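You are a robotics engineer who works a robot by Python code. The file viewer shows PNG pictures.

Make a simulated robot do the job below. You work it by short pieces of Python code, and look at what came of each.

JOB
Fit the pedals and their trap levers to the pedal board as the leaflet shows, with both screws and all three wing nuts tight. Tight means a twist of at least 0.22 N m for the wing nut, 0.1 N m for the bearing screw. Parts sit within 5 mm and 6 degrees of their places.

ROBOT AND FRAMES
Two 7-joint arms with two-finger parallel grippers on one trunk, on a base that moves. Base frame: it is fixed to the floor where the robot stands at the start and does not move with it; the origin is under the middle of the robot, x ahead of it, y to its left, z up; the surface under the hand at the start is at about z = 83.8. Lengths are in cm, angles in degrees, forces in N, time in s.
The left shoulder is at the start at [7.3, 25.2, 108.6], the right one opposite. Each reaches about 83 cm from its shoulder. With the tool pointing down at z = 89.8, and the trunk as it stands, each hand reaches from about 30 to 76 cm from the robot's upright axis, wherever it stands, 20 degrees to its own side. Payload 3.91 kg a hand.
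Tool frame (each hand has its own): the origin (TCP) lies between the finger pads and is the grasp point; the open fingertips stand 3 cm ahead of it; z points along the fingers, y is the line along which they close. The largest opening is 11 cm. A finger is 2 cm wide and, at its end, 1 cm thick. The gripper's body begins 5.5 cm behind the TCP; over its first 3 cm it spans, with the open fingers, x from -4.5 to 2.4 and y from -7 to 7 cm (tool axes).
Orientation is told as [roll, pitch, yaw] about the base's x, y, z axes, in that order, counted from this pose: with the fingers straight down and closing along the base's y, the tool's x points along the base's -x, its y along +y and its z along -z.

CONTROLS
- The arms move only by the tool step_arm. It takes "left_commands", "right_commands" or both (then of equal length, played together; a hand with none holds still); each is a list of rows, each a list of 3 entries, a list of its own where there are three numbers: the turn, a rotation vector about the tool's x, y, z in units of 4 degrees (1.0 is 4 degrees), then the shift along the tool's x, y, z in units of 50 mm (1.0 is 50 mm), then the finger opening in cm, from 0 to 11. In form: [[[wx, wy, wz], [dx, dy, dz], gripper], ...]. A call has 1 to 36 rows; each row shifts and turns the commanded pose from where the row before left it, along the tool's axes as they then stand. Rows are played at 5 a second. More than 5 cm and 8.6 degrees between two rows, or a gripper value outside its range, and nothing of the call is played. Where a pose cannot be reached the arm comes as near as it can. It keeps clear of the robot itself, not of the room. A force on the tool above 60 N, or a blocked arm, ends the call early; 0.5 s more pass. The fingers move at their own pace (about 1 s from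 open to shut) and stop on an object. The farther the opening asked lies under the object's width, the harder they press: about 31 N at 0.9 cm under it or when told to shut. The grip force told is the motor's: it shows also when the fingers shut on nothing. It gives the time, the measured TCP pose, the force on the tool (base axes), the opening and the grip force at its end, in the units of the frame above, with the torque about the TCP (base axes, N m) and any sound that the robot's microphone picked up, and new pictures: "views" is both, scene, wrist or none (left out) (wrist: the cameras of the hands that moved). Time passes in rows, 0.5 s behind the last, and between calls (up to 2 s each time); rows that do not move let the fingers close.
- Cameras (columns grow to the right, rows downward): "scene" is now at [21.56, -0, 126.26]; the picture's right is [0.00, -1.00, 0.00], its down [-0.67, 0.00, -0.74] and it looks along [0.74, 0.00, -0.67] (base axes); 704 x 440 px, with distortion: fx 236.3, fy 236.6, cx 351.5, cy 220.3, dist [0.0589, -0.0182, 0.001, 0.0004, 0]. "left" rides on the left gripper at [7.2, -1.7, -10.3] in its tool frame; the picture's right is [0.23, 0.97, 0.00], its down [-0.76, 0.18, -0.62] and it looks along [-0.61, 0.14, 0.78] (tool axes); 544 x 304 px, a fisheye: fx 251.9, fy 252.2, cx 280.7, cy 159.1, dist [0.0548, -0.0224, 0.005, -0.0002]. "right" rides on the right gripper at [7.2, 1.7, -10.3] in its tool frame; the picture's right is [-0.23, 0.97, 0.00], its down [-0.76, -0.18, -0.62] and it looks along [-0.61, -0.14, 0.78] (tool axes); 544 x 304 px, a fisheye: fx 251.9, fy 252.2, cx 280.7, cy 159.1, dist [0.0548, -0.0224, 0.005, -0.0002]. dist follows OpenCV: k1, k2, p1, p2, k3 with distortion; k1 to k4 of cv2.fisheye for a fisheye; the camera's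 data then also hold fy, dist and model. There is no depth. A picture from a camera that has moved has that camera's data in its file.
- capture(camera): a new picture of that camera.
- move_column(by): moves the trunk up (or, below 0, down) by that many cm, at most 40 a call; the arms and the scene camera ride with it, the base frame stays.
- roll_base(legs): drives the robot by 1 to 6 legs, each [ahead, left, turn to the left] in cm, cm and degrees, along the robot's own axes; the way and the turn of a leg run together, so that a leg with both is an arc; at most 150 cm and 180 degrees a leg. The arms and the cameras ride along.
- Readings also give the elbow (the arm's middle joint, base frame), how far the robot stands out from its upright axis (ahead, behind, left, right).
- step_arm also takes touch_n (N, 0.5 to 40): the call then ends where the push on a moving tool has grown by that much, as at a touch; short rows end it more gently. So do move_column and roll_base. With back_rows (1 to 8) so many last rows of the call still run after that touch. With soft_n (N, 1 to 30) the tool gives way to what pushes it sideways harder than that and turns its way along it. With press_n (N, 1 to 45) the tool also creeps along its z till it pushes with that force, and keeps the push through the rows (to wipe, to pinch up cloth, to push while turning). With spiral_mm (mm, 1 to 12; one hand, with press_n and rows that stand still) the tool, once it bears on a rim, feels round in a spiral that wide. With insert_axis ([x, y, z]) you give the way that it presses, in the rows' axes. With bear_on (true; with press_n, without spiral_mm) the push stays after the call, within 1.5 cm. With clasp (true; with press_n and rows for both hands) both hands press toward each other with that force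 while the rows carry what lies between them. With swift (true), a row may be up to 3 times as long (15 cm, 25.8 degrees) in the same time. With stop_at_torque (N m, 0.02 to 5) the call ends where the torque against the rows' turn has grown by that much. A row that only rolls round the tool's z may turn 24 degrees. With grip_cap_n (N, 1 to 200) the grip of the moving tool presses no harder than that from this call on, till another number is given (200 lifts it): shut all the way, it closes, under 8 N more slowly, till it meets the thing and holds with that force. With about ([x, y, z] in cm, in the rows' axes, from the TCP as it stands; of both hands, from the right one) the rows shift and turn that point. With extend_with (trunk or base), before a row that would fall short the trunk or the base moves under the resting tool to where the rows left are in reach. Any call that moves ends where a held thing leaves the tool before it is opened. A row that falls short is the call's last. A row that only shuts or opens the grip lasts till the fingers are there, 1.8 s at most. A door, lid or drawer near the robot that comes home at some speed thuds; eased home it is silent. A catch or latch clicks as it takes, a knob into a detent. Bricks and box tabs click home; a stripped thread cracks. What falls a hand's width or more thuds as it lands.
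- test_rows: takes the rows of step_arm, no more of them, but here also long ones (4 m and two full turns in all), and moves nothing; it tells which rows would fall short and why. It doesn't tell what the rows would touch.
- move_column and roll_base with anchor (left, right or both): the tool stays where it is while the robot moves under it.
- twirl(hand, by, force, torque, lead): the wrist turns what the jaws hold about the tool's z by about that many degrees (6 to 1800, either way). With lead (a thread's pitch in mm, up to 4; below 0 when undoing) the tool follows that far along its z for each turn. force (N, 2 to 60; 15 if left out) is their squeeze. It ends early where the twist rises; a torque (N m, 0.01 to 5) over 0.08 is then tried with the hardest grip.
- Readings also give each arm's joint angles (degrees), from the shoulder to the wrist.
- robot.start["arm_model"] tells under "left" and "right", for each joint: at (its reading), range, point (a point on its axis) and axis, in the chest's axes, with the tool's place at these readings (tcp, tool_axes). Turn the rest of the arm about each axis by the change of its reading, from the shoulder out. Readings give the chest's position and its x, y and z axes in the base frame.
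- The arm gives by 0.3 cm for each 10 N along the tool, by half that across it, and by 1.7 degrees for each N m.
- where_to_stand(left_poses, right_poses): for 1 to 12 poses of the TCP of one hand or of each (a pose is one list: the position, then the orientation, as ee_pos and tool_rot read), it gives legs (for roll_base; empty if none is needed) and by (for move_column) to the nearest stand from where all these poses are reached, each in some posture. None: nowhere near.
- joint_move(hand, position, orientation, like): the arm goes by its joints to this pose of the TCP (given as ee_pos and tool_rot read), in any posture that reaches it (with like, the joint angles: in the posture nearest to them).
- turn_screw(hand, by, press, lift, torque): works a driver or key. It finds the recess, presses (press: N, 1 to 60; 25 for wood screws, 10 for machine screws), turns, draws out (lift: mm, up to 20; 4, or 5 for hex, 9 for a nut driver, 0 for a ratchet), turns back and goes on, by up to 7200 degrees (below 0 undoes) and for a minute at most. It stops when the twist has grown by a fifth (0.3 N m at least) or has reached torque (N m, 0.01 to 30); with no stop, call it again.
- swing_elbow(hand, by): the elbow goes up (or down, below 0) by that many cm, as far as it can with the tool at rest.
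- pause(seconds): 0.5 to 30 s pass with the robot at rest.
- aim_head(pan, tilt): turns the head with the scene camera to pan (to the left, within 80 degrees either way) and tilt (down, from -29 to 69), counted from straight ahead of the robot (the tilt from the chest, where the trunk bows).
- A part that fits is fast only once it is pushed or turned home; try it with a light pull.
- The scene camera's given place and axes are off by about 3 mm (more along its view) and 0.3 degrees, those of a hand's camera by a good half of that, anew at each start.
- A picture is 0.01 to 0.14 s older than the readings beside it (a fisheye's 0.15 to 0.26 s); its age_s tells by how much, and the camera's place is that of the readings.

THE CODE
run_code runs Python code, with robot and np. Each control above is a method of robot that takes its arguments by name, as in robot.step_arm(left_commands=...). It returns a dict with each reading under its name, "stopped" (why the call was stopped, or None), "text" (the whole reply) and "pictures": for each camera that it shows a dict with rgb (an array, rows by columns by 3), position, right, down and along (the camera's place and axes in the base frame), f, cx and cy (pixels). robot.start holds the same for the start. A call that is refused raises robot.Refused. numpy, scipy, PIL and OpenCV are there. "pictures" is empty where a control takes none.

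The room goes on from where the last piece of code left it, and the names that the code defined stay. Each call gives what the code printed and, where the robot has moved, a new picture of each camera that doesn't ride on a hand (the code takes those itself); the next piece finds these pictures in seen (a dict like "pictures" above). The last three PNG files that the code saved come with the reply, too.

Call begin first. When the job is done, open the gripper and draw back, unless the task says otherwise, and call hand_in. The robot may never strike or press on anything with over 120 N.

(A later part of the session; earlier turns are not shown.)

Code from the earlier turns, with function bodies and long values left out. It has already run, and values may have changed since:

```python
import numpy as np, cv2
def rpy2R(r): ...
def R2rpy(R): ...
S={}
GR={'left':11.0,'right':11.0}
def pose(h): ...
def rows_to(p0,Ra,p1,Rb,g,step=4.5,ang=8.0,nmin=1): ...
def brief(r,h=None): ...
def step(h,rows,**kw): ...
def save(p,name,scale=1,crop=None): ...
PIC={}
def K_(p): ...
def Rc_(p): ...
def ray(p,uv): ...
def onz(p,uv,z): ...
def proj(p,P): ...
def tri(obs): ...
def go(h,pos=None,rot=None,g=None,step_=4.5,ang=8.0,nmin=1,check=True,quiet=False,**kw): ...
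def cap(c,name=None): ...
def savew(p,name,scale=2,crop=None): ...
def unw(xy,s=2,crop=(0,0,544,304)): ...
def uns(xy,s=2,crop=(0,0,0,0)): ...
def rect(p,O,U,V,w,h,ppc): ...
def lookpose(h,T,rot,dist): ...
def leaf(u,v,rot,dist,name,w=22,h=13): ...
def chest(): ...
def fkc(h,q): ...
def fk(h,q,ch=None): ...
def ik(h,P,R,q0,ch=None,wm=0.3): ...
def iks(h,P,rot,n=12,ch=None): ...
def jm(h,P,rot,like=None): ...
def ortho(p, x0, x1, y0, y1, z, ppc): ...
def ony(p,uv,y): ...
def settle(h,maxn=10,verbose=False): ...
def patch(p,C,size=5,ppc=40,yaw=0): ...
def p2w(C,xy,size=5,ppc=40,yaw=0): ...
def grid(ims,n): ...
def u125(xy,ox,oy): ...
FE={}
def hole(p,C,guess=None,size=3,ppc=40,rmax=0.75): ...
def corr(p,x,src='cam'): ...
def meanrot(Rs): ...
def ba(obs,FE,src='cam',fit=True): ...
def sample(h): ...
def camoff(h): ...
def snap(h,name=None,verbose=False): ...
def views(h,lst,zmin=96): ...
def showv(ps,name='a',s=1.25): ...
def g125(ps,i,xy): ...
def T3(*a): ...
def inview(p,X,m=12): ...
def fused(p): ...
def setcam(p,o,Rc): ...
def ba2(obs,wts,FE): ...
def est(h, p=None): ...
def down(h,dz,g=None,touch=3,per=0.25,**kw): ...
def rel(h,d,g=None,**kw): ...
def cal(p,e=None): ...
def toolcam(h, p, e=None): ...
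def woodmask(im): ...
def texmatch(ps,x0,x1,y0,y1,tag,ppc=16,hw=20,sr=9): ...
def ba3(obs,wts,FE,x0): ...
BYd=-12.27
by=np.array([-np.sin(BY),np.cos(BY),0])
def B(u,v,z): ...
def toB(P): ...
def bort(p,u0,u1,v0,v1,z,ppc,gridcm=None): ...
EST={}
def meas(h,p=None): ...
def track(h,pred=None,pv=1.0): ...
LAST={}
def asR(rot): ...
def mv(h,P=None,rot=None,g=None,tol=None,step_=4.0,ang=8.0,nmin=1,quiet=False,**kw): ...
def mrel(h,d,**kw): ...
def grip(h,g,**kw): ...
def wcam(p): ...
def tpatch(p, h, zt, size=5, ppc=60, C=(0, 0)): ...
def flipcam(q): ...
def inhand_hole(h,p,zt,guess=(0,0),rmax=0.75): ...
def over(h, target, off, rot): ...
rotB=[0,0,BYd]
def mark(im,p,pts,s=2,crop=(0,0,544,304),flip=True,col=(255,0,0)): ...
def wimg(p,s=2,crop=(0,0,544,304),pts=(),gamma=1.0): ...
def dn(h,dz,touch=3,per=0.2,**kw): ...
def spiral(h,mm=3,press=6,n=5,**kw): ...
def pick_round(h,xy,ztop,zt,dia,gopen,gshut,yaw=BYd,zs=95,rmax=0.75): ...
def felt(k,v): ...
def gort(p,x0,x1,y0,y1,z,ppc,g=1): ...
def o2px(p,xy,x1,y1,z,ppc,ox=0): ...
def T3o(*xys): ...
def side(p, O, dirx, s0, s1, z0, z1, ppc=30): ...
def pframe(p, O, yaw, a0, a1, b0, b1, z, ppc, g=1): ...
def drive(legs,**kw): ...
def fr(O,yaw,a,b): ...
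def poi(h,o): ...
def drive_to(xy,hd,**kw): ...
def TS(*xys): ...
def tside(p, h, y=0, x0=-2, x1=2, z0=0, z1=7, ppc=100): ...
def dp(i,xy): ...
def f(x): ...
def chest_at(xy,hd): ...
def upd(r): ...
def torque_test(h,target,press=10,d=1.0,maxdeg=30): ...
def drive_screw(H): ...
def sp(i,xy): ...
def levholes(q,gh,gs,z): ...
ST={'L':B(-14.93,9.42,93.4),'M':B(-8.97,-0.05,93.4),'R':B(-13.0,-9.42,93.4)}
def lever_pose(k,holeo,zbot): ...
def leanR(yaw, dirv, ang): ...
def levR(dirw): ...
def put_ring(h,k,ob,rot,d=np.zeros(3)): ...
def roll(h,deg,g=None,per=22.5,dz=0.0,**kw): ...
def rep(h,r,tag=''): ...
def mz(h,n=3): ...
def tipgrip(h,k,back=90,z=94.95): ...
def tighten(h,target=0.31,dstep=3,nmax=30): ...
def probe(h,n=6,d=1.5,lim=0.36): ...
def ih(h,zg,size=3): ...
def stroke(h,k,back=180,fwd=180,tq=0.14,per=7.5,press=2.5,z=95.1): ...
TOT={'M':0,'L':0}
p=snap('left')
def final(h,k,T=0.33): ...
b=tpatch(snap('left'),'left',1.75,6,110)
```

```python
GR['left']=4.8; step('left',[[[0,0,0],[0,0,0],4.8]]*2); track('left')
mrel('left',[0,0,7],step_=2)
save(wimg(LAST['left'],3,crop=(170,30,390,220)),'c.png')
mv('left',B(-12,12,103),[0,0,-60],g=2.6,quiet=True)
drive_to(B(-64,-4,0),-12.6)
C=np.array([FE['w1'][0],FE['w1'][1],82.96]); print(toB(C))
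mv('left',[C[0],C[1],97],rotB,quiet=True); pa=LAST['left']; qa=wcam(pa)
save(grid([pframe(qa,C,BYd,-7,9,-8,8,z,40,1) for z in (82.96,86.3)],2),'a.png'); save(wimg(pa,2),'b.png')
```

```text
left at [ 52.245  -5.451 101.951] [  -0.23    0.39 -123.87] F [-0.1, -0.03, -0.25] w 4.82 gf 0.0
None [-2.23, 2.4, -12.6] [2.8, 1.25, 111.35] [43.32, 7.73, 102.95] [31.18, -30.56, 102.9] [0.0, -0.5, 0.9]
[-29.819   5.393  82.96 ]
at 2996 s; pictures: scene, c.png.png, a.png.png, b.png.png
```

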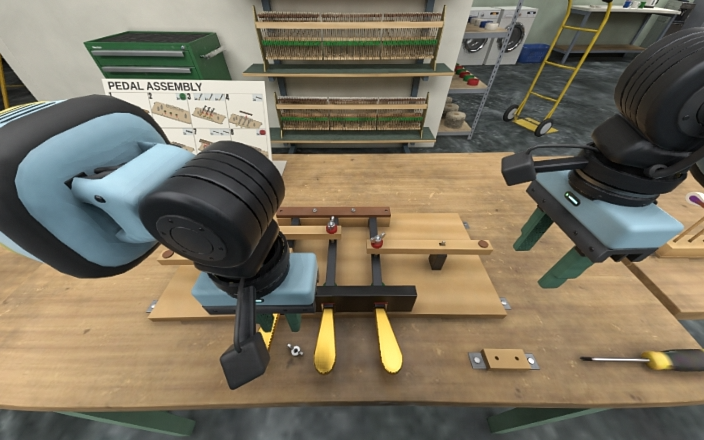

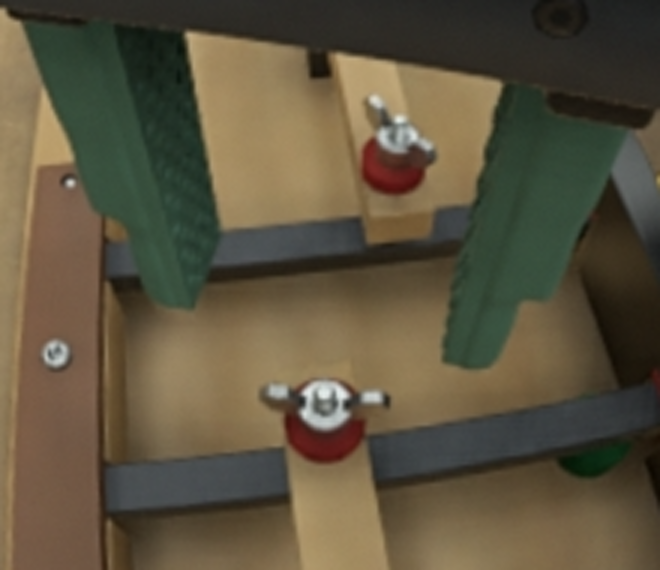

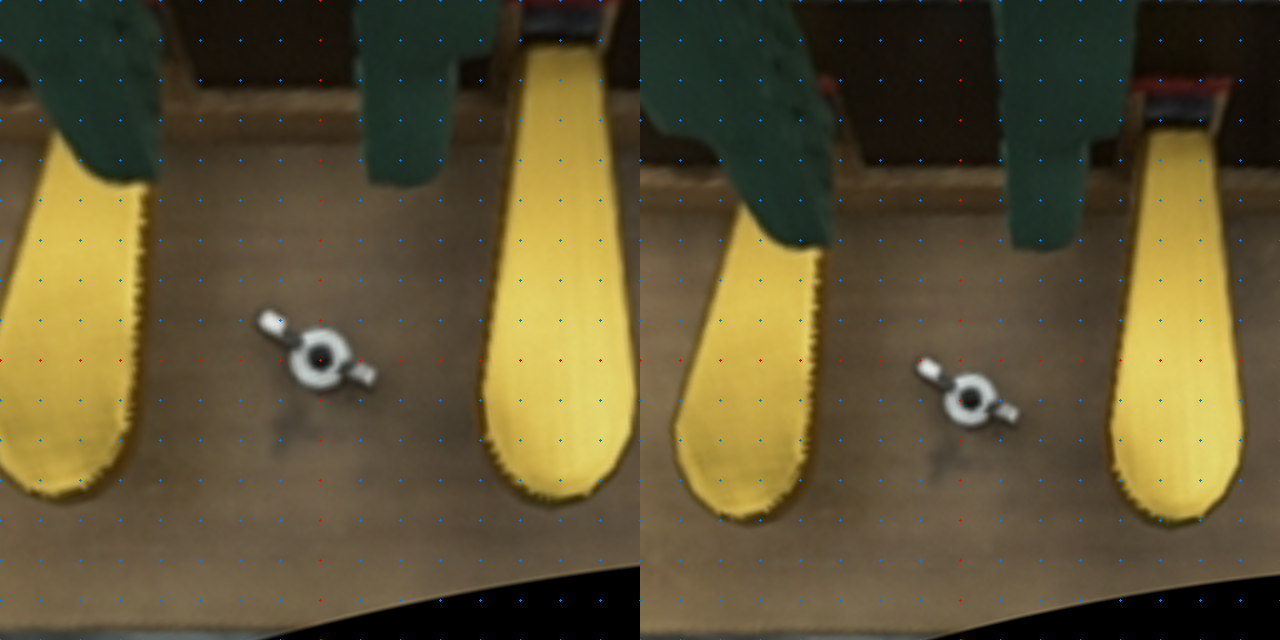

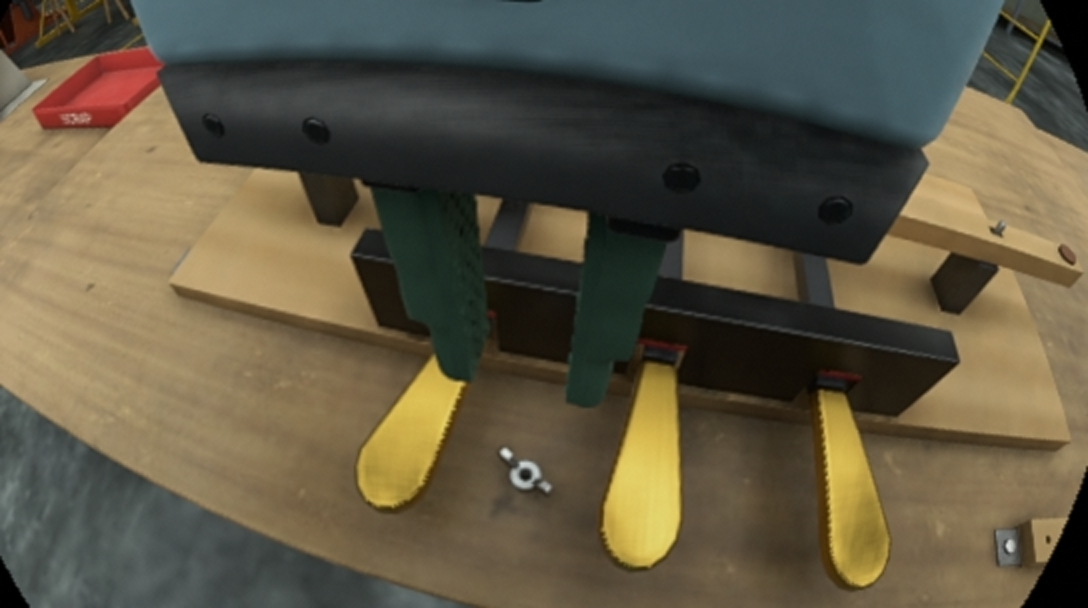

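```python
uv,d,W=hole(qa,C,rmax=0.6); print(toB(W),d)
rotN=[0,0,BYd+60.3-180]
mv('left',[W[0],W[1],97],rotN,quiet=True)
mv('left',[W[0],W[1],90.5],rotN,g=2.5,quiet=True)
uv,d,W2=hole(wcam(LAST['left']),W,rmax=0.6); print(toB(W2),d)
X=(W+W2)/2
mv('left',[X[0],X[1],85.27],rotN,step_=0.5,touch_n=3)
print(ih('left',EST['left'][0][2],5).shape); save(ih('left',EST['left'][0][2],5),'a.png'); save(wimg(LAST['left'],2),'b.png')
print(S['left_joint angles'])
```

```text
[-29.771   5.383  82.96 ] 0.6663858596003599
[-29.752   5.505  82.96 ] 0.7195421441623971
left at [33.311  4.27  85.28 ] [  -0.09   -0.21 -132.17] F [-0.17, -0.59, -0.29] w 2.57 gf 0.1
(650, 650, 3)
[112.5, 32.1, -94.7, 131.0, 79.9, -87.5, -20.1]
at 3007 s; pictures: scene, a.png.png, b.png.png
```

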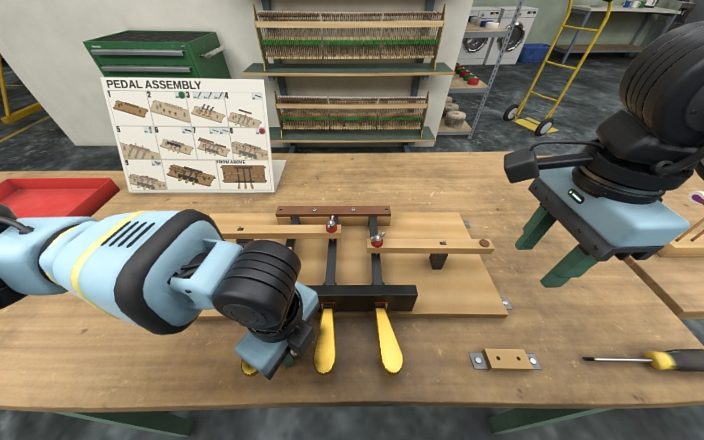

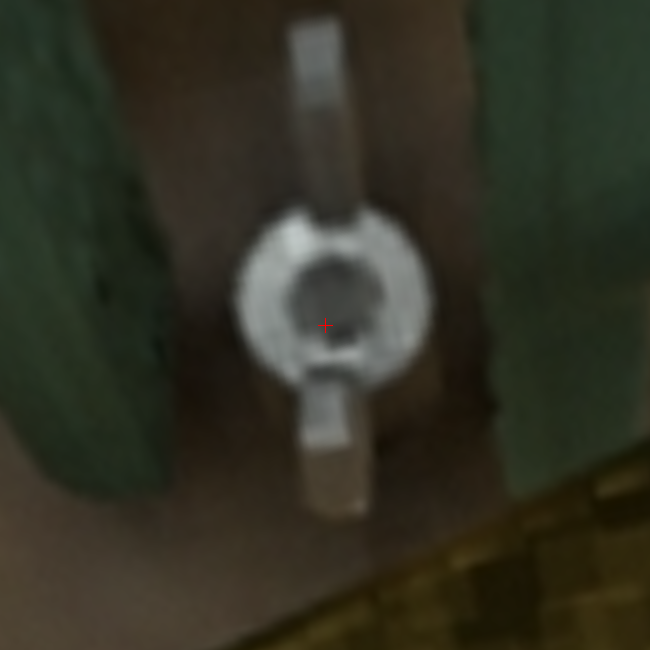

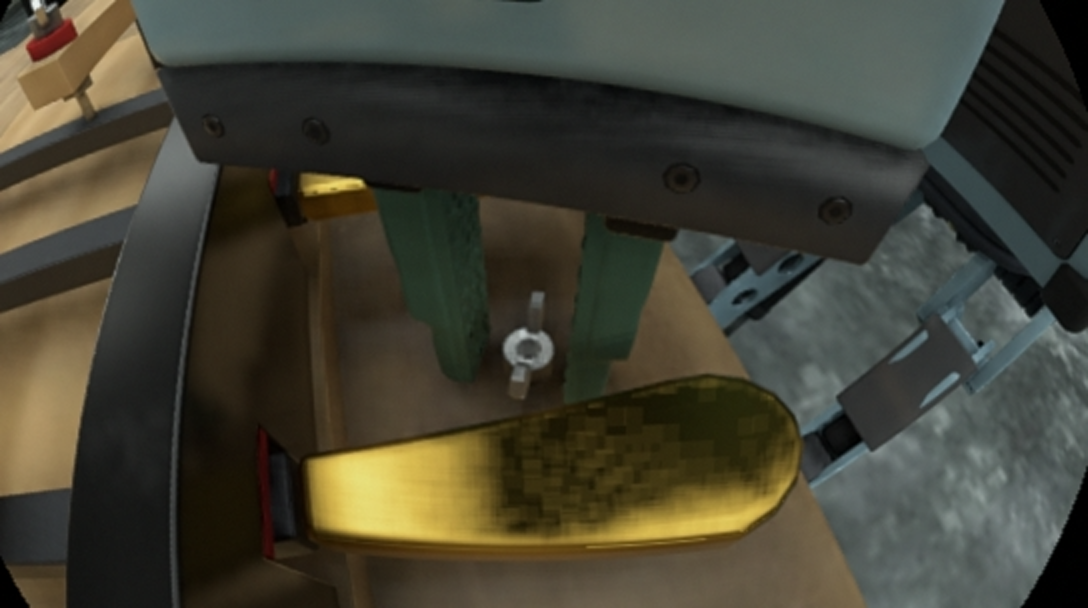

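```python
P,R,_=EST['left']
mv('left',P+R@np.array([-0.19,-0.06,0])+[0,0,85.25-P[2]],rotN,touch_n=4)
im0=ih('left',EST['left'][0][2])
grip('left',0); zg=EST['left'][0][2]; im1=ih('left',zg)
mrel('left',[0,0,7],step_=1.5,quiet=True)
mrel('left',[0,0,8]); im2=ih('left',zg)
save(grid([im0,im1,im2],3),'a.png'); print(zg)
```

```text
left at [33.179  4.135 85.249] [   0.31    0.07 -131.57] F [-0.23, -0.13, 0.24] w 2.57 gf 0.0
grip 1.37 31.0 [0.25, 0.3, 0.18] None
left at [ 33.076   4.209 100.409] [   0.31    0.1  -131.58] F [-0.29, 0.12, 0.32] w 1.37 gf 30.5
85.24616684723036
at 3018 s; pictures: scene, a.png.png
```

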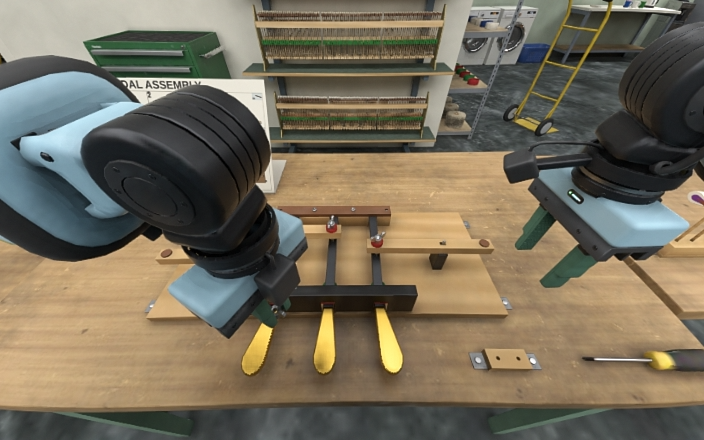

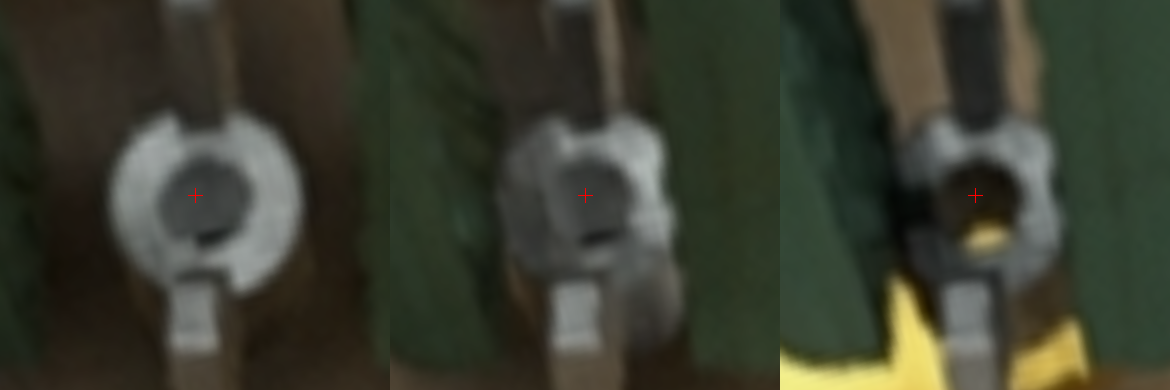

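```python
ob=np.array([0.06,0.0,zg-82.0])
rot=[0,0,45]
mv('left',[ST['L'][0],ST['L'][1],101],[0,0,-45],quiet=True)
mv('left',[ST['L'][0],ST['L'][1],101],rot,quiet=True)
r=put_ring('left','L',ob,rot)
if not r['stopped']:
    r=dn('left',1.2,touch=2.5,per=0.06)
if poi('left',ob)[2]>92.2:
    r=spiral('left',mm=2,press=4)
print('nut bottom',poi('left',ob),poi('left',ob)-ST['L'])
print(S['left_joint angles'])
save(wimg(LAST['left'],4,crop=(190,50,370,190),pts=[]),'c.png')
```

```text
left at [48.555  4.985 96.961] [ 0.12 -0.03 45.14] F [0.08, -0.09, 0.06] w 1.37 gf 30.6
off [-0.03 -0.01  0.31]
left at [48.611  4.846 96.61 ] [ 0.12 -0.1  45.17] F [-0.08, -0.09, -0.2] M [-0.02, -0.01, 0.0] w 1.37 TOUCH
off [ 0.03 -0.15 -0.04]
   !! the left tool went since the first touch : [0.02, 0.03, -1.36]
spiral: stopped in row 5 (left hand): it sank and bears again, or is held from two sides; the commanded pose is now the measured one [48.5, 4.94, 95.21] [0.0, 1.0, -0.4]
left at [48.497  4.988 95.191] [ 0.32  0.17 45.24] F [-0.11, -0.02, 0.1] M [-0.05, -0.04, 0.02] w 1.37
nut bottom [48.435  4.951 91.945] [-0.101 -0.007 -1.455]
[129.0, 34.0, -95.9, 104.5, 97.9, -87.7, 127.7]
at 3044 s; pictures: scene, a.png.png, b.png.png, c.png.png
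```

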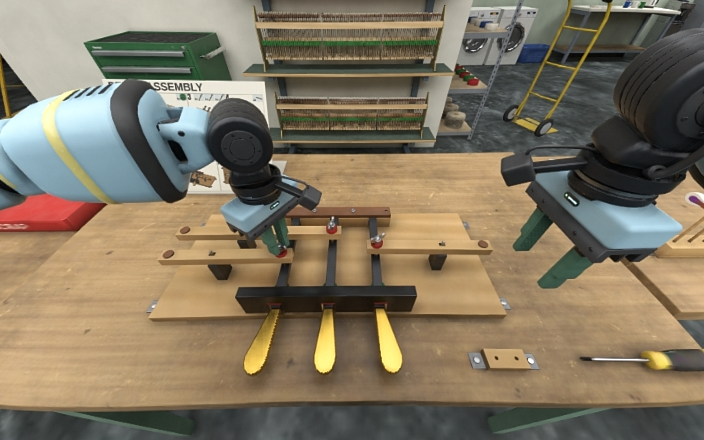

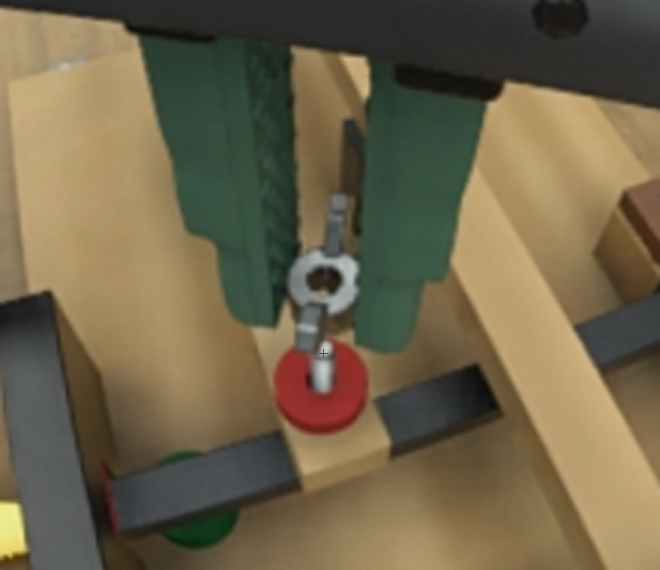

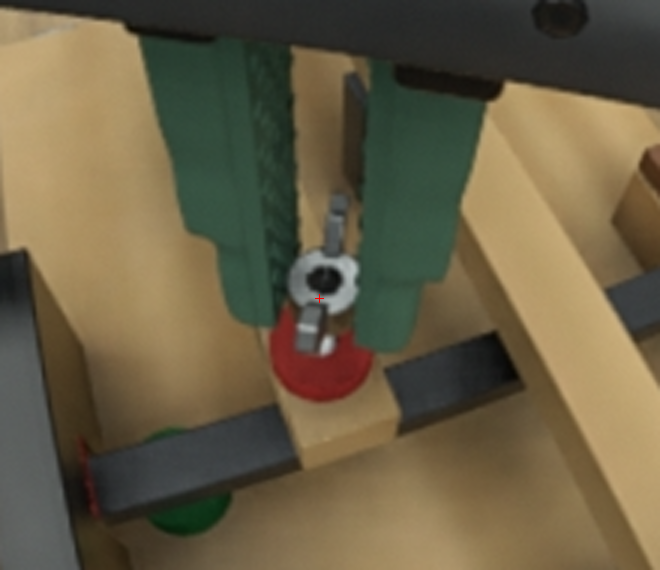

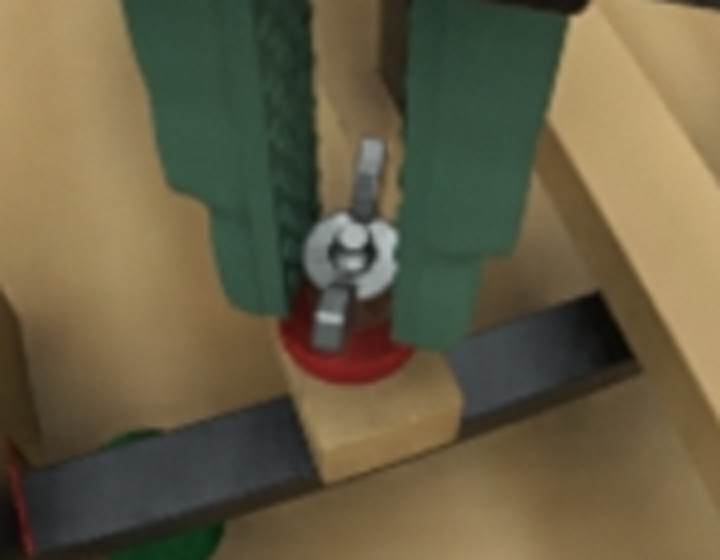

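```python
for i in range(3):
    r=roll('left',90,per=10,press_n=4,stop_at_torque=0.15); rep('left',r)
    if r['stopped']: break
    TOT['L']+=90
if not r['stopped']:
    r=stroke('left','L',back=270,press=3.5)
    for i in range(7):
        if r['stopped']: break
        r=stroke('left','L',press=3,z=95.05)
p=snap('left'); save(tpatch(p,'left',1.75,6,110),'a.png')
```

```text
stop: None pos [48.51, 4.93, 95.18] rot [-0.1, 0.5, -44.7] F [0.9, 0.7, 4.1] M [0.06, -0.03, 0.04] w 1.37 j7 38.2 []
 stop: None pos [48.56, 4.98, 95.14] rot [-0.5, -0.2, -135.2] F [-3.0, 2.3, 4.0] M [0.05, 0.03, 0.02] w 1.37 j7 -51.9 []
 stop: None pos [48.56, 5.01, 95.11] rot [0.1, -0.6, 135.1] F [-2.8, 1.4, 1.8] M [0.1, -0.04, 0.03] w 1.37 j7 -141.6 []
 grip stop: None pos [48.48, 4.81, 95.27] rot [-0.1, 0.0, 45.2] F [0.1, -0.6, 0.3] M [-0.01, 0.0, 0.0] w 3.46 j7 128.6 []
 turn stop: None pos [48.49, 4.97, 95.26] rot [0.0, -0.1, -135.3] F [-3.8, -0.8, 4.0] M [-0.03, -0.01, 0.03] w 3.46 j7 -51.9 []
  turned 180.5 total 450
 grip stop: None pos [48.39, 4.82, 94.87] rot [0.0, 0.3, 45.2] F [0.1, 0.3, -0.3] M [0.02, -0.01, -0.02] w 3.48 j7 128.8 []
 turn stop: None pos [48.5, 4.81, 95.0] rot [-0.1, 0.1, -135.0] F [1.4, 3.9, 2.5] M [0.15, 0.16, 0.05] w 3.48 j7 -51.5 []
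  turned 180.2 total 631
 grip stop: None pos [48.66, 4.89, 94.99] rot [0.2, 0.1, 45.3] F [0.8, 0.9, -0.7] M [0.02, 0.0, -0.05] w 3.42 j7 128.6 []
 turn stop: None pos [48.28, 4.82, 94.85] rot [0.1, -0.2, -134.8] F [-1.9, -2.2, 2.6] M [-0.11, 0.05, 0.06] w 3.42 j7 -51.4 []
  turned 180.1 total 811
 grip stop: None pos [48.51, 4.98, 94.96] rot [0.1, 0.1, 45.3] F [0.6, 0.6, 0.4] M [0.01, -0.01, 0.01] w 3.46 j7 128.6 []
 turn stop: None pos [48.52, 4.91, 95.02] rot [0.4, -0.1, -134.7] F [0.2, -1.6, 2.9] M [-0.07, 0.0, 0.02] w 3.46 j7 -51.4 []
  turned 180.0 total 991
 grip stop: None pos [48.46, 4.84, 95.13] rot [0.0, 0.3, 45.2] F [-0.3, 0.0, -0.9] M [-0.01, 0.04, 0.03] w 3.43 j7 128.5 []
 turn stop: None pos [48.65, 4.89, 94.95] rot [-0.2, -0.2, -135.0] F [1.1, 1.8, 3.0] M [0.09, 0.15, 0.0] w 3.43 j7 -51.7 []
  turned 180.2 total 1171
 grip stop: None pos [48.59, 4.94, 95.09] rot [-0.1, 0.0, 45.1] F [-1.0, 0.4, 0.5] M [-0.03, -0.03, 0.0] w 3.46 j7 128.4 []
 turn stop: None pos [48.41, 4.76, 95.05] rot [0.0, -0.5, -135.1] F [-2.6, -1.8, 2.3] M [0.01, 0.01, 0.07] w 3.46 j7 -51.8 []
  turned 180.2 total 1351
 grip stop: None pos [48.62, 5.0, 94.98] rot [-0.1, 0.2, 45.0] F [-0.2, 0.2, -0.1] M [-0.02, 0.01, 0.02] w 3.45 j7 128.2 []
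 turn stop: stopped in row 9 (left hand): the torque grew by the amount asked; the commanded pose is now the measured one pos [48.62, 4.95, 94.92] rot [-0.1, 0.0, -12.4] F [0.7, -0.3, 1.1] M [0.07, 0.03, -0.1] w 3.45 j7 70.9 []
  turned 57.4 total 1409
at 3142 s; pictures: scene, a.png.png
```

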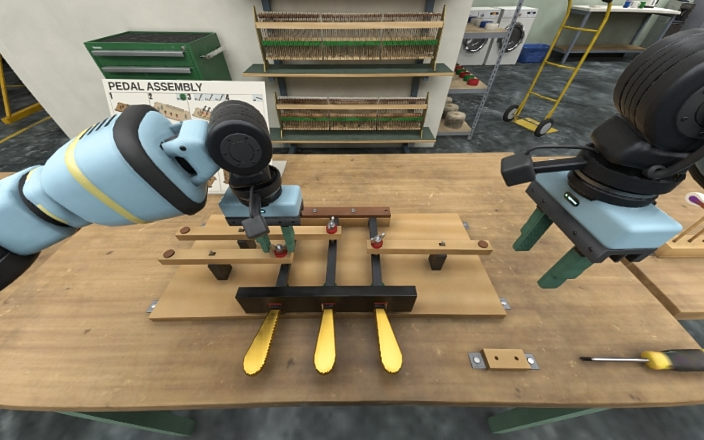

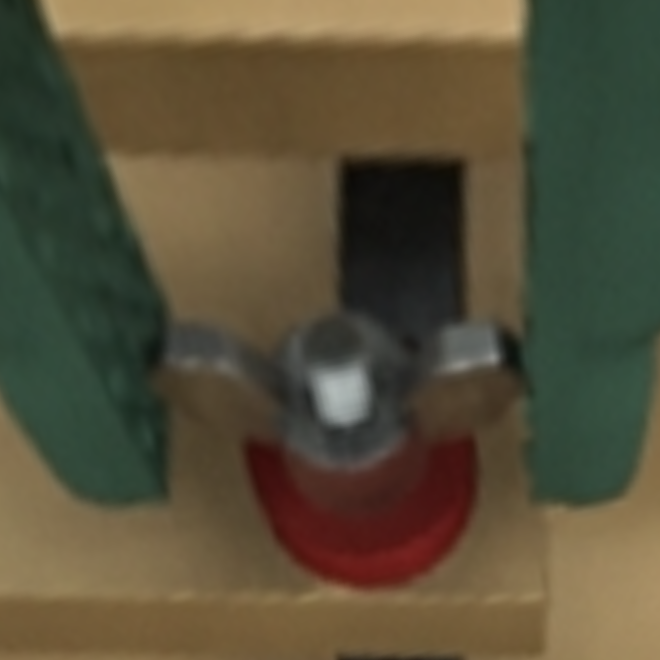

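```python
final('left','L')
```

```text
stop: None pos [48.63, 4.82, 95.0] rot [-0.2, 0.0, -83.6] F [-2.8, -0.5, 0.2] M [-0.03, -0.02, 0.21] w 3.45 j7 -0.3 []
m0 [ 0.04  -0.023 -0.047] turned 71.3 total 1479.9
 stop: stopped in row 8 (left hand): the torque grew by the amount asked; the commanded pose is now the measured one pos [48.63, 4.83, 94.99] rot [-0.3, -0.2, -98.4] F [-1.8, -0.3, 0.2] M [-0.01, 0.03, -0.07] w 3.45 j7 -14.9 []
m0 [-0.017  0.007  0.077] turned 14.400000000000006 total 1494.3000000000002
[(0.7, 0.2), (2.1, 0.31), (3.9, 0.22), (5.0, 0.29), (6.9, 0.21)]
at 3163 s; pictures: scene, a.png.png
```

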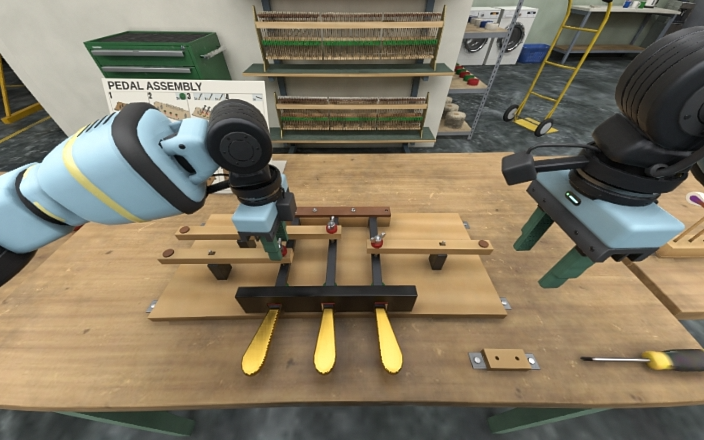

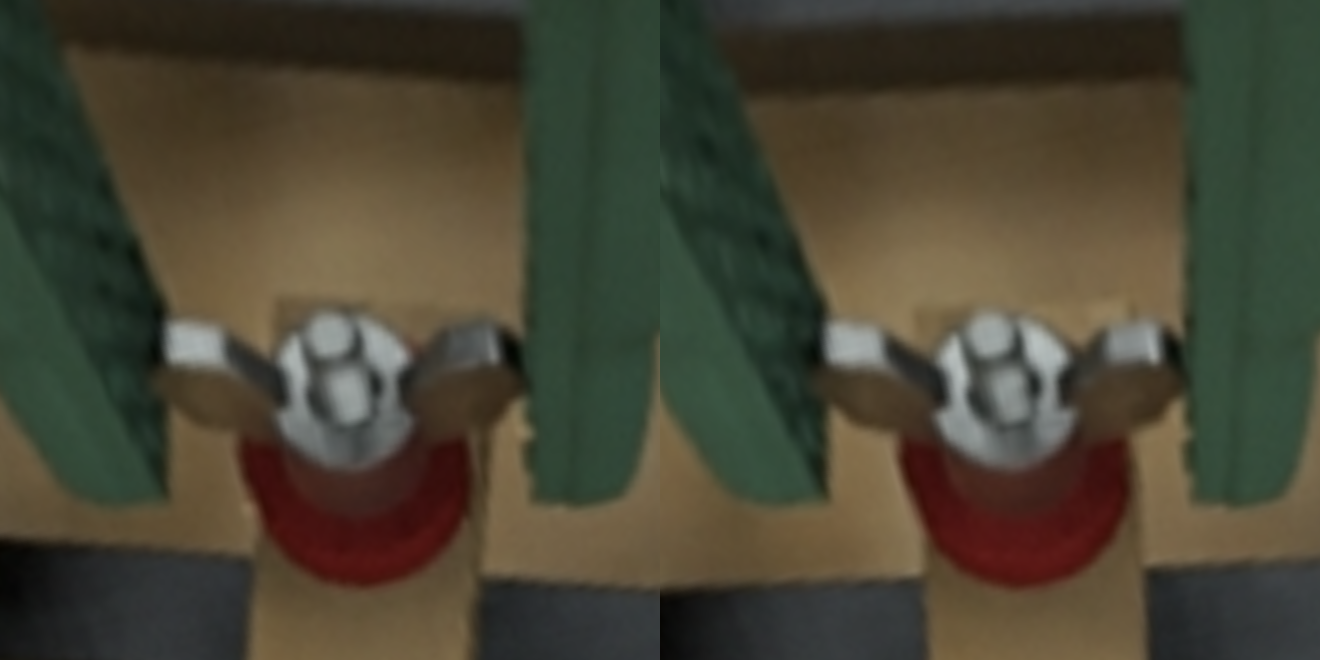

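```python
probe('left',n=11,d=2.5,lim=0.42)
b=tpatch(snap('left'),'left',1.75,6,110); save(b,'a.png')
```

```text
[(1.9, 0.27), (4.5, 0.27), (7.0, 0.25), (9.7, 0.27), (11.9, 0.28), (14.5, 0.34), (16.9, 0.34), (19.7, 0.24), (22.2, 0.23), (24.2, 0.32), (26.8, 0.31)]
at 3170 s; pictures: scene, a.png.png
```

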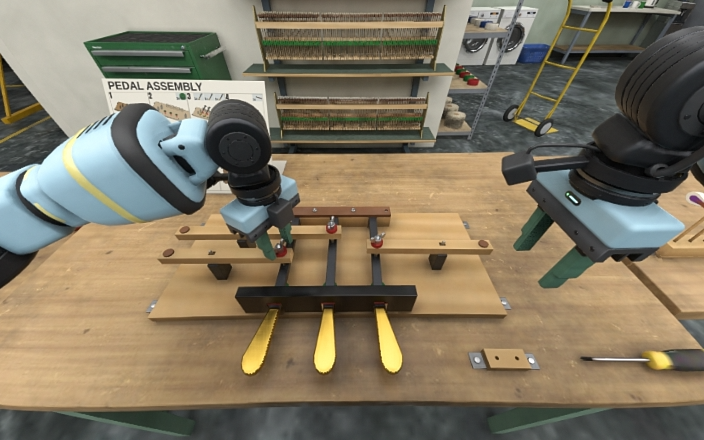

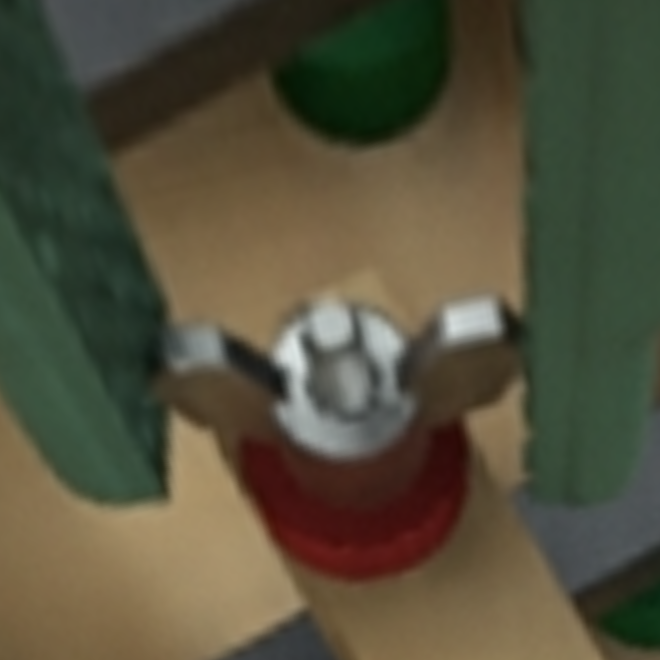

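```python
GR['left']=4.8; step('left',[[[0,0,0],[0,0,0],4.8]]*2); track('left')
mrel('left',[0,0,8],step_=2)
save(wimg(LAST['left'],3,crop=(170,30,390,220)),'c.png')
mv('left',B(-26,32,106),rotB,g=8,quiet=True)
r=robot.capture(camera='scene'); ps=r['pictures']['scene']
qs=cal(ps) if 'cal' in globals() else ps
save(bort(qs,-38,6,-40,40,88.5,16),'a.png')
print(list(PIC.keys()))
```

```text
left at [ 48.548   5.106 102.977] [  -0.14   -0.41 -132.94] F [-0.15, -0.02, 0.04] w 4.85 gf 0.0
Traceback (most recent call last):
  File "code207", line 7, in <module>
    qs=cal(ps) if 'cal' in globals() else ps
       ~~~^^^^
  File "code32", line 12, in cal
    e=EX[p['h']] if e is None else e; o,Rc=fused(p)
         ~^^^^^
KeyError: 'h'
at 3181 s; pictures: scene, c.png.png
```

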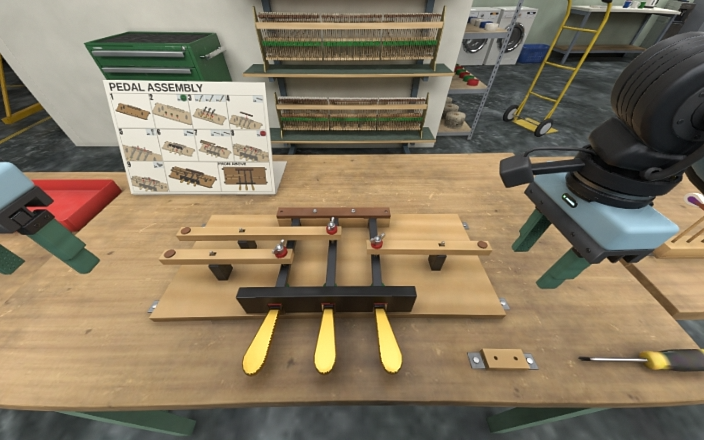

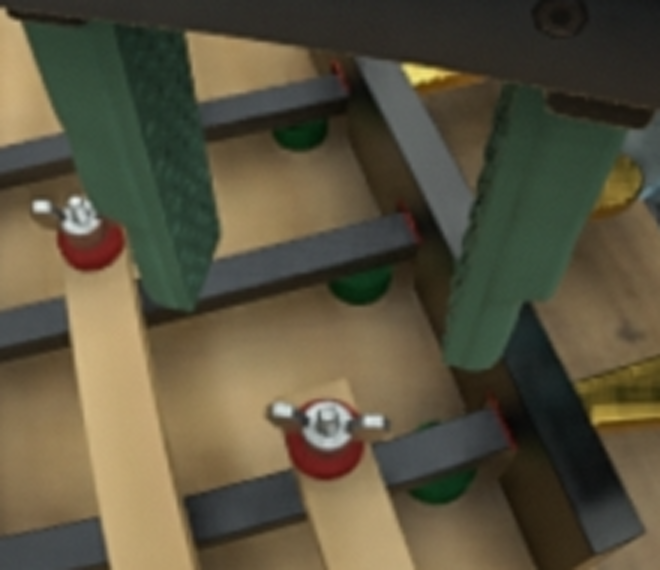

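```python
print(list(PIC.keys()))
mv('left',B(-2,27,100),[0,-20,BYd],g=11,quiet=True)
mv('left',B(8,27,94.5),[0,-35,BYd],g=11,quiet=True,touch_n=5)
p=LAST['left']; save(wimg(p,2.5),'a.png')
```

```text
['s0', 's1', 's2', 'l1', 'leaf_a', 'leaf_b', 'leaf_c', 'r1', 'l2', 'rc', 'rt', 'rt2', 'lc', 'lt', 'lt2', 'r3', 'scr_l', 'scr_r']
at 3192 s; pictures: scene, a.png.png
```

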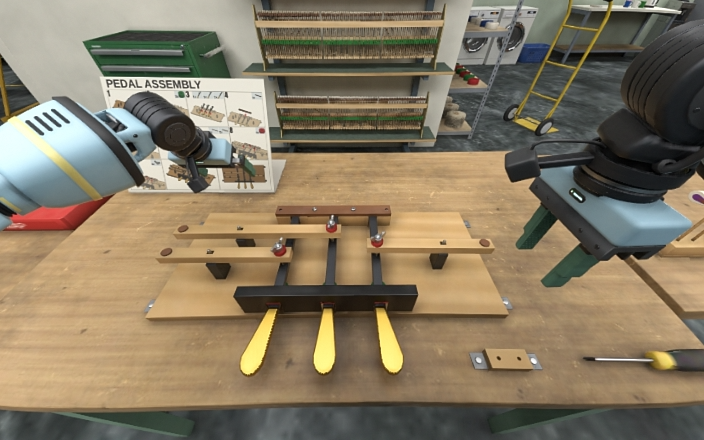

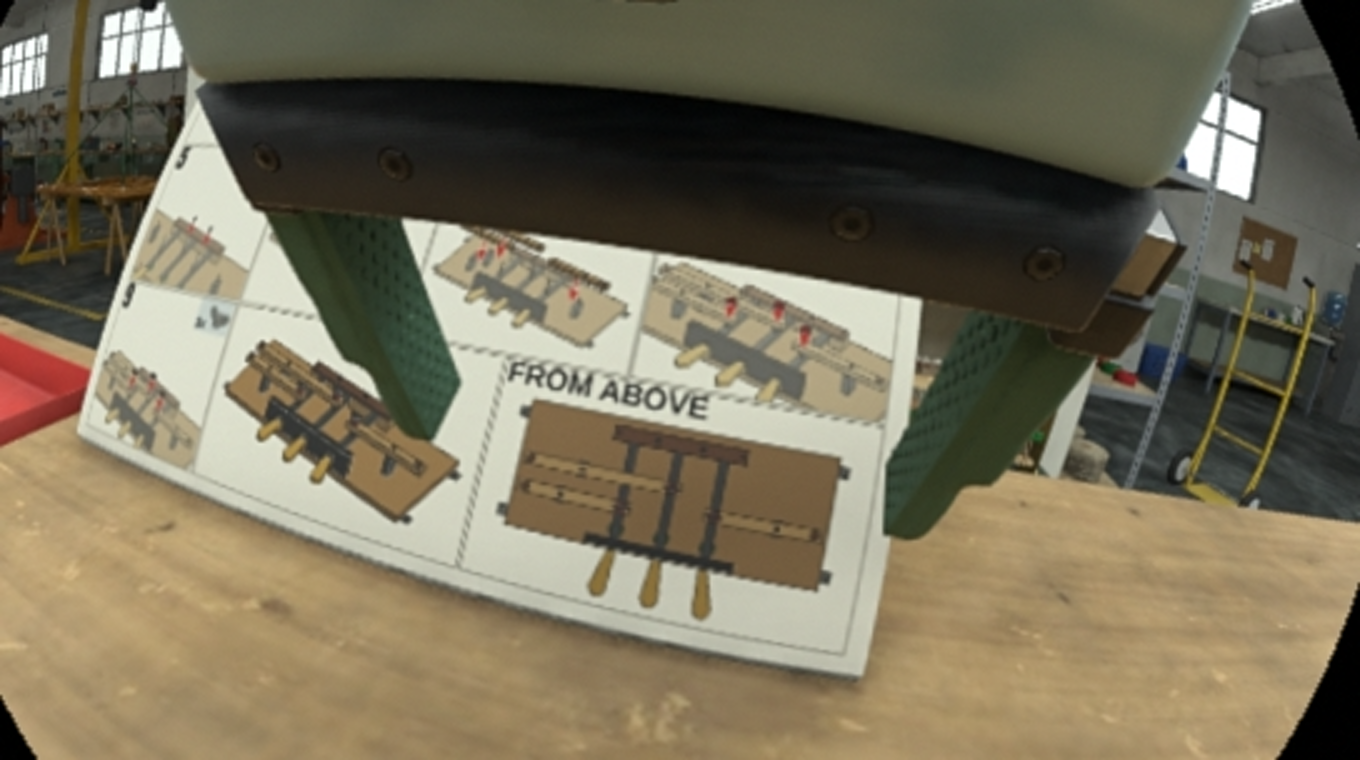

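```python
mv('left',B(-2,27,100),[0,-20,BYd],g=11,quiet=True)
mv('left',B(-12,16,100),[0,-25,BYd],quiet=True); pl=LAST['left']
mv('right',B(-18,-24,103),[0,0,-45],g=11,quiet=True)
mv('right',B(-11,-16,100),[0,-25,BYd],quiet=True); pr=LAST['right']
save(grid([wimg(pl,2),wimg(pr,2)],1),'a.png')
ql,qr=wcam(pl),wcam(pr)
a=side(ql,B(-15-1.15,20,0),-by,-16,16,84,95,35)
b=side(ql,B(-9-1.15,20,0),-by,-12,23,84,95,32)
c=side(qr,B(-13-1.15,-20,0),-by,-16,16,84,95,35)
W=max(x.shape[1] for x in (a,b,c)); save(np.vstack([np.pad(x,((0,4),(0,W-x.shape[1]),(0,0))) for x in (a,b,c)]),'b.png')
```

```text
at 3207 s; pictures: scene, a.png.png, b.png.png
```

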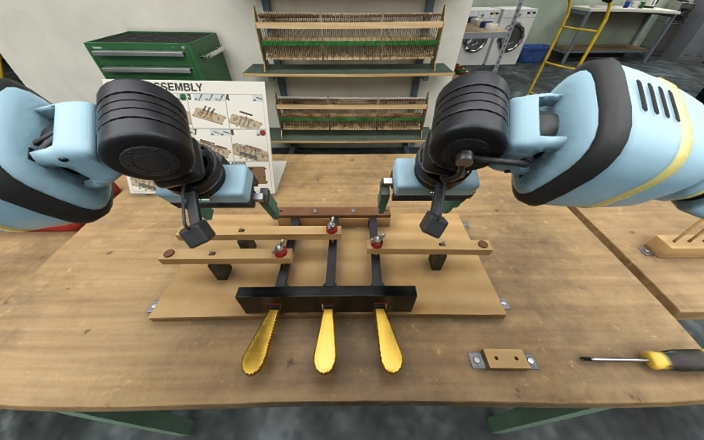

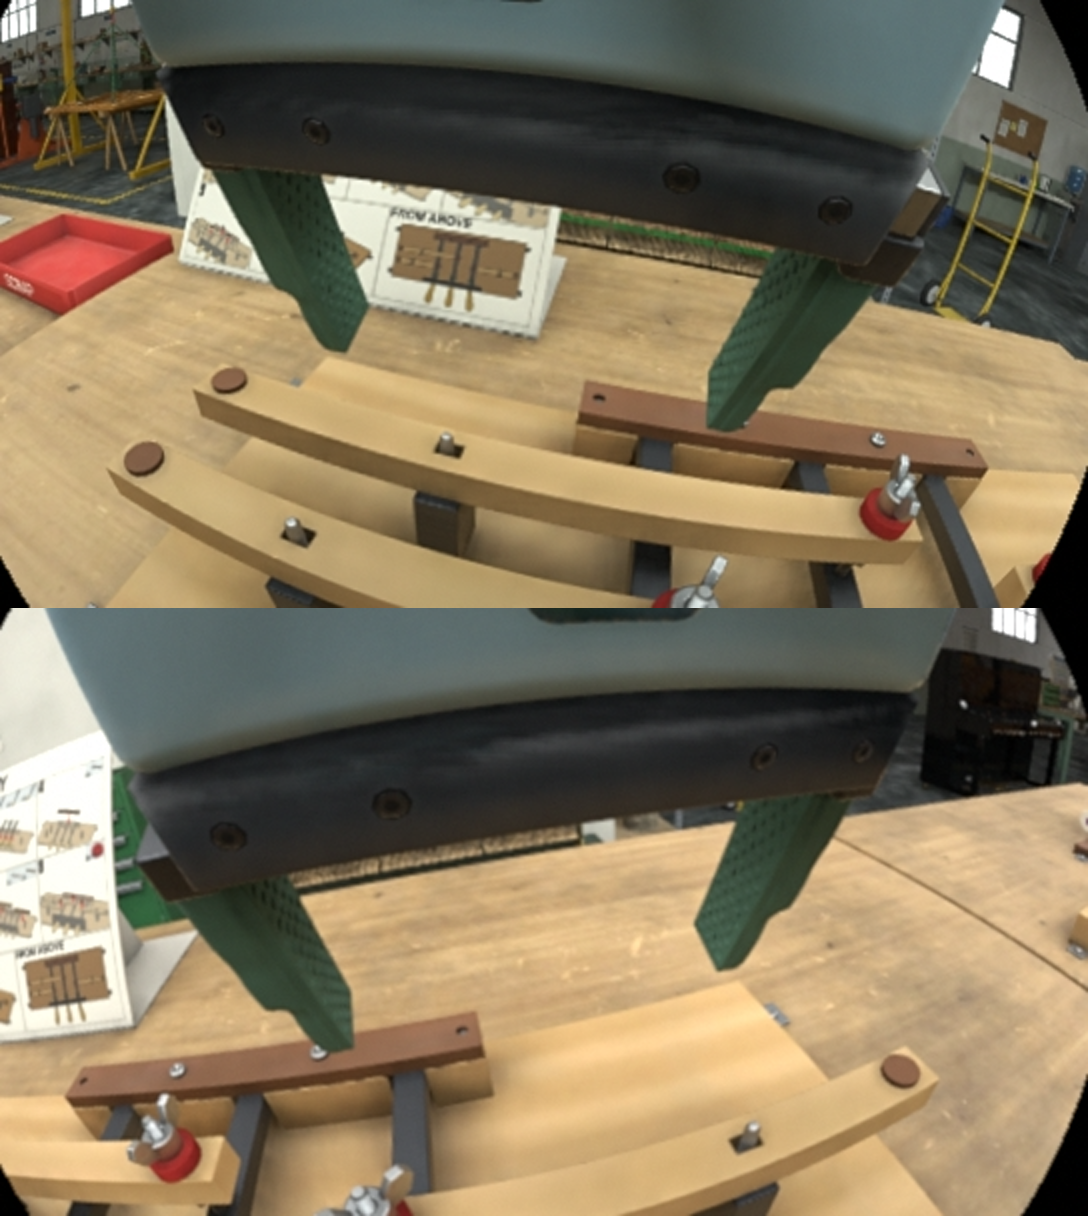

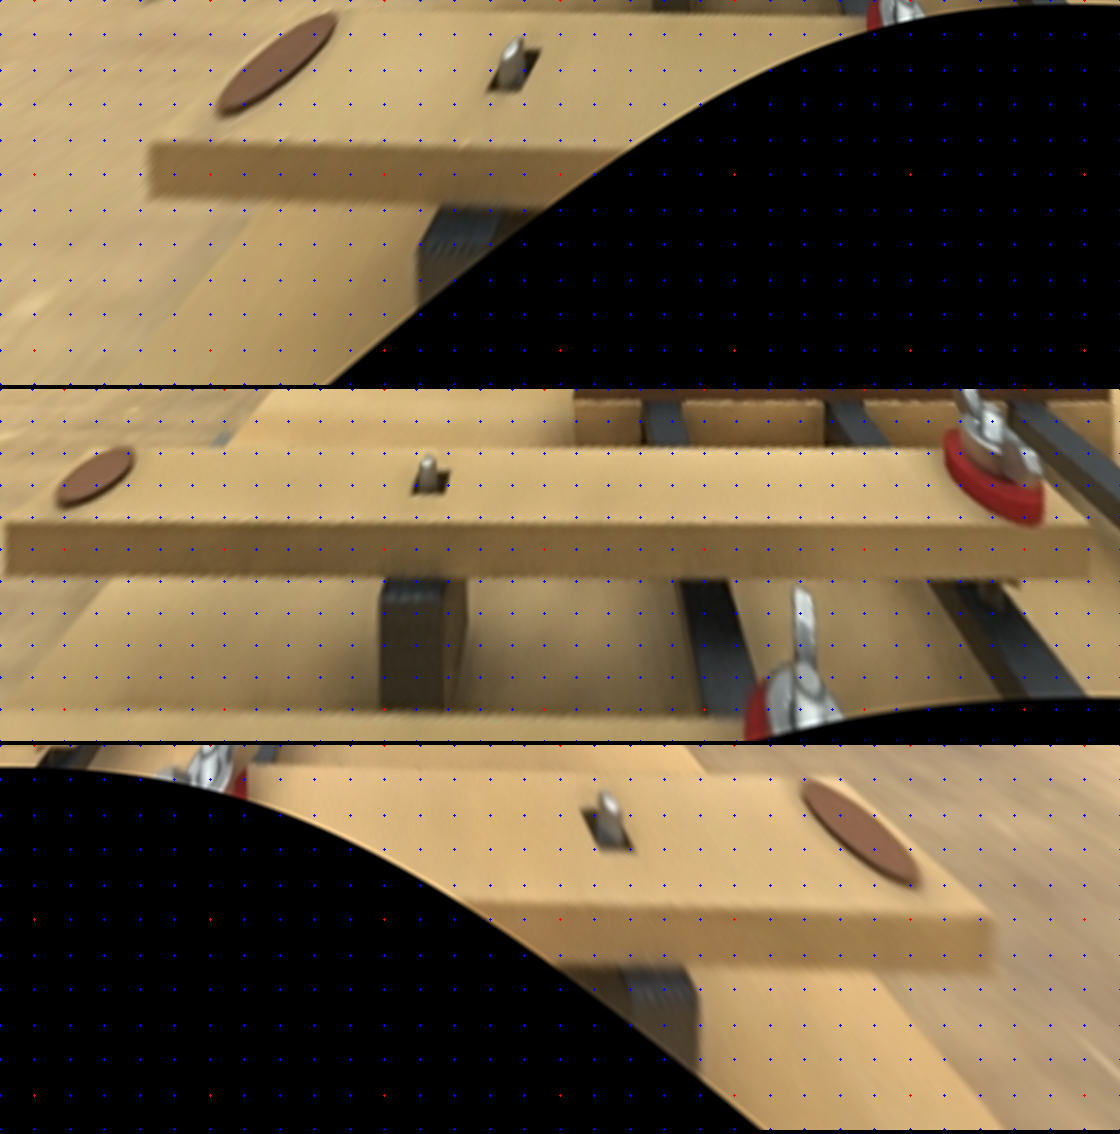

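```python
mv('right',B(-24,-32,108),[0,0,BYd],g=9,quiet=True)
mv('left',B(-24,6,103),[0,-5,BYd],g=9,quiet=True); pa=LAST['left']
mv('left',B(-15,3,103),[0,0,BYd-120],g=9,quiet=True); pb=LAST['left']
save(grid([wimg(pa,2),wimg(pb,2)],1),'a.png')
mv('left',B(-24,30,108),[0,0,BYd],g=9)
drive([[-12,0,0]])
print(S['left_grip_width'],S['right_grip_width'])
```

```text
left at [ 44.167  27.182 108.066] [ -0.04   0.06 -12.28] F [0.34, -0.31, 0.11] w 9.0 gf 0.1
None [-14.02, 4.95, -12.8] [-8.8, 3.93, 111.25] [32.47, 29.68, 108.02] [19.39, -31.07, 108.03] [0.4, 0.6, -0.3]
9.0 9.0
at 3224 s; pictures: scene, a.png.png
```

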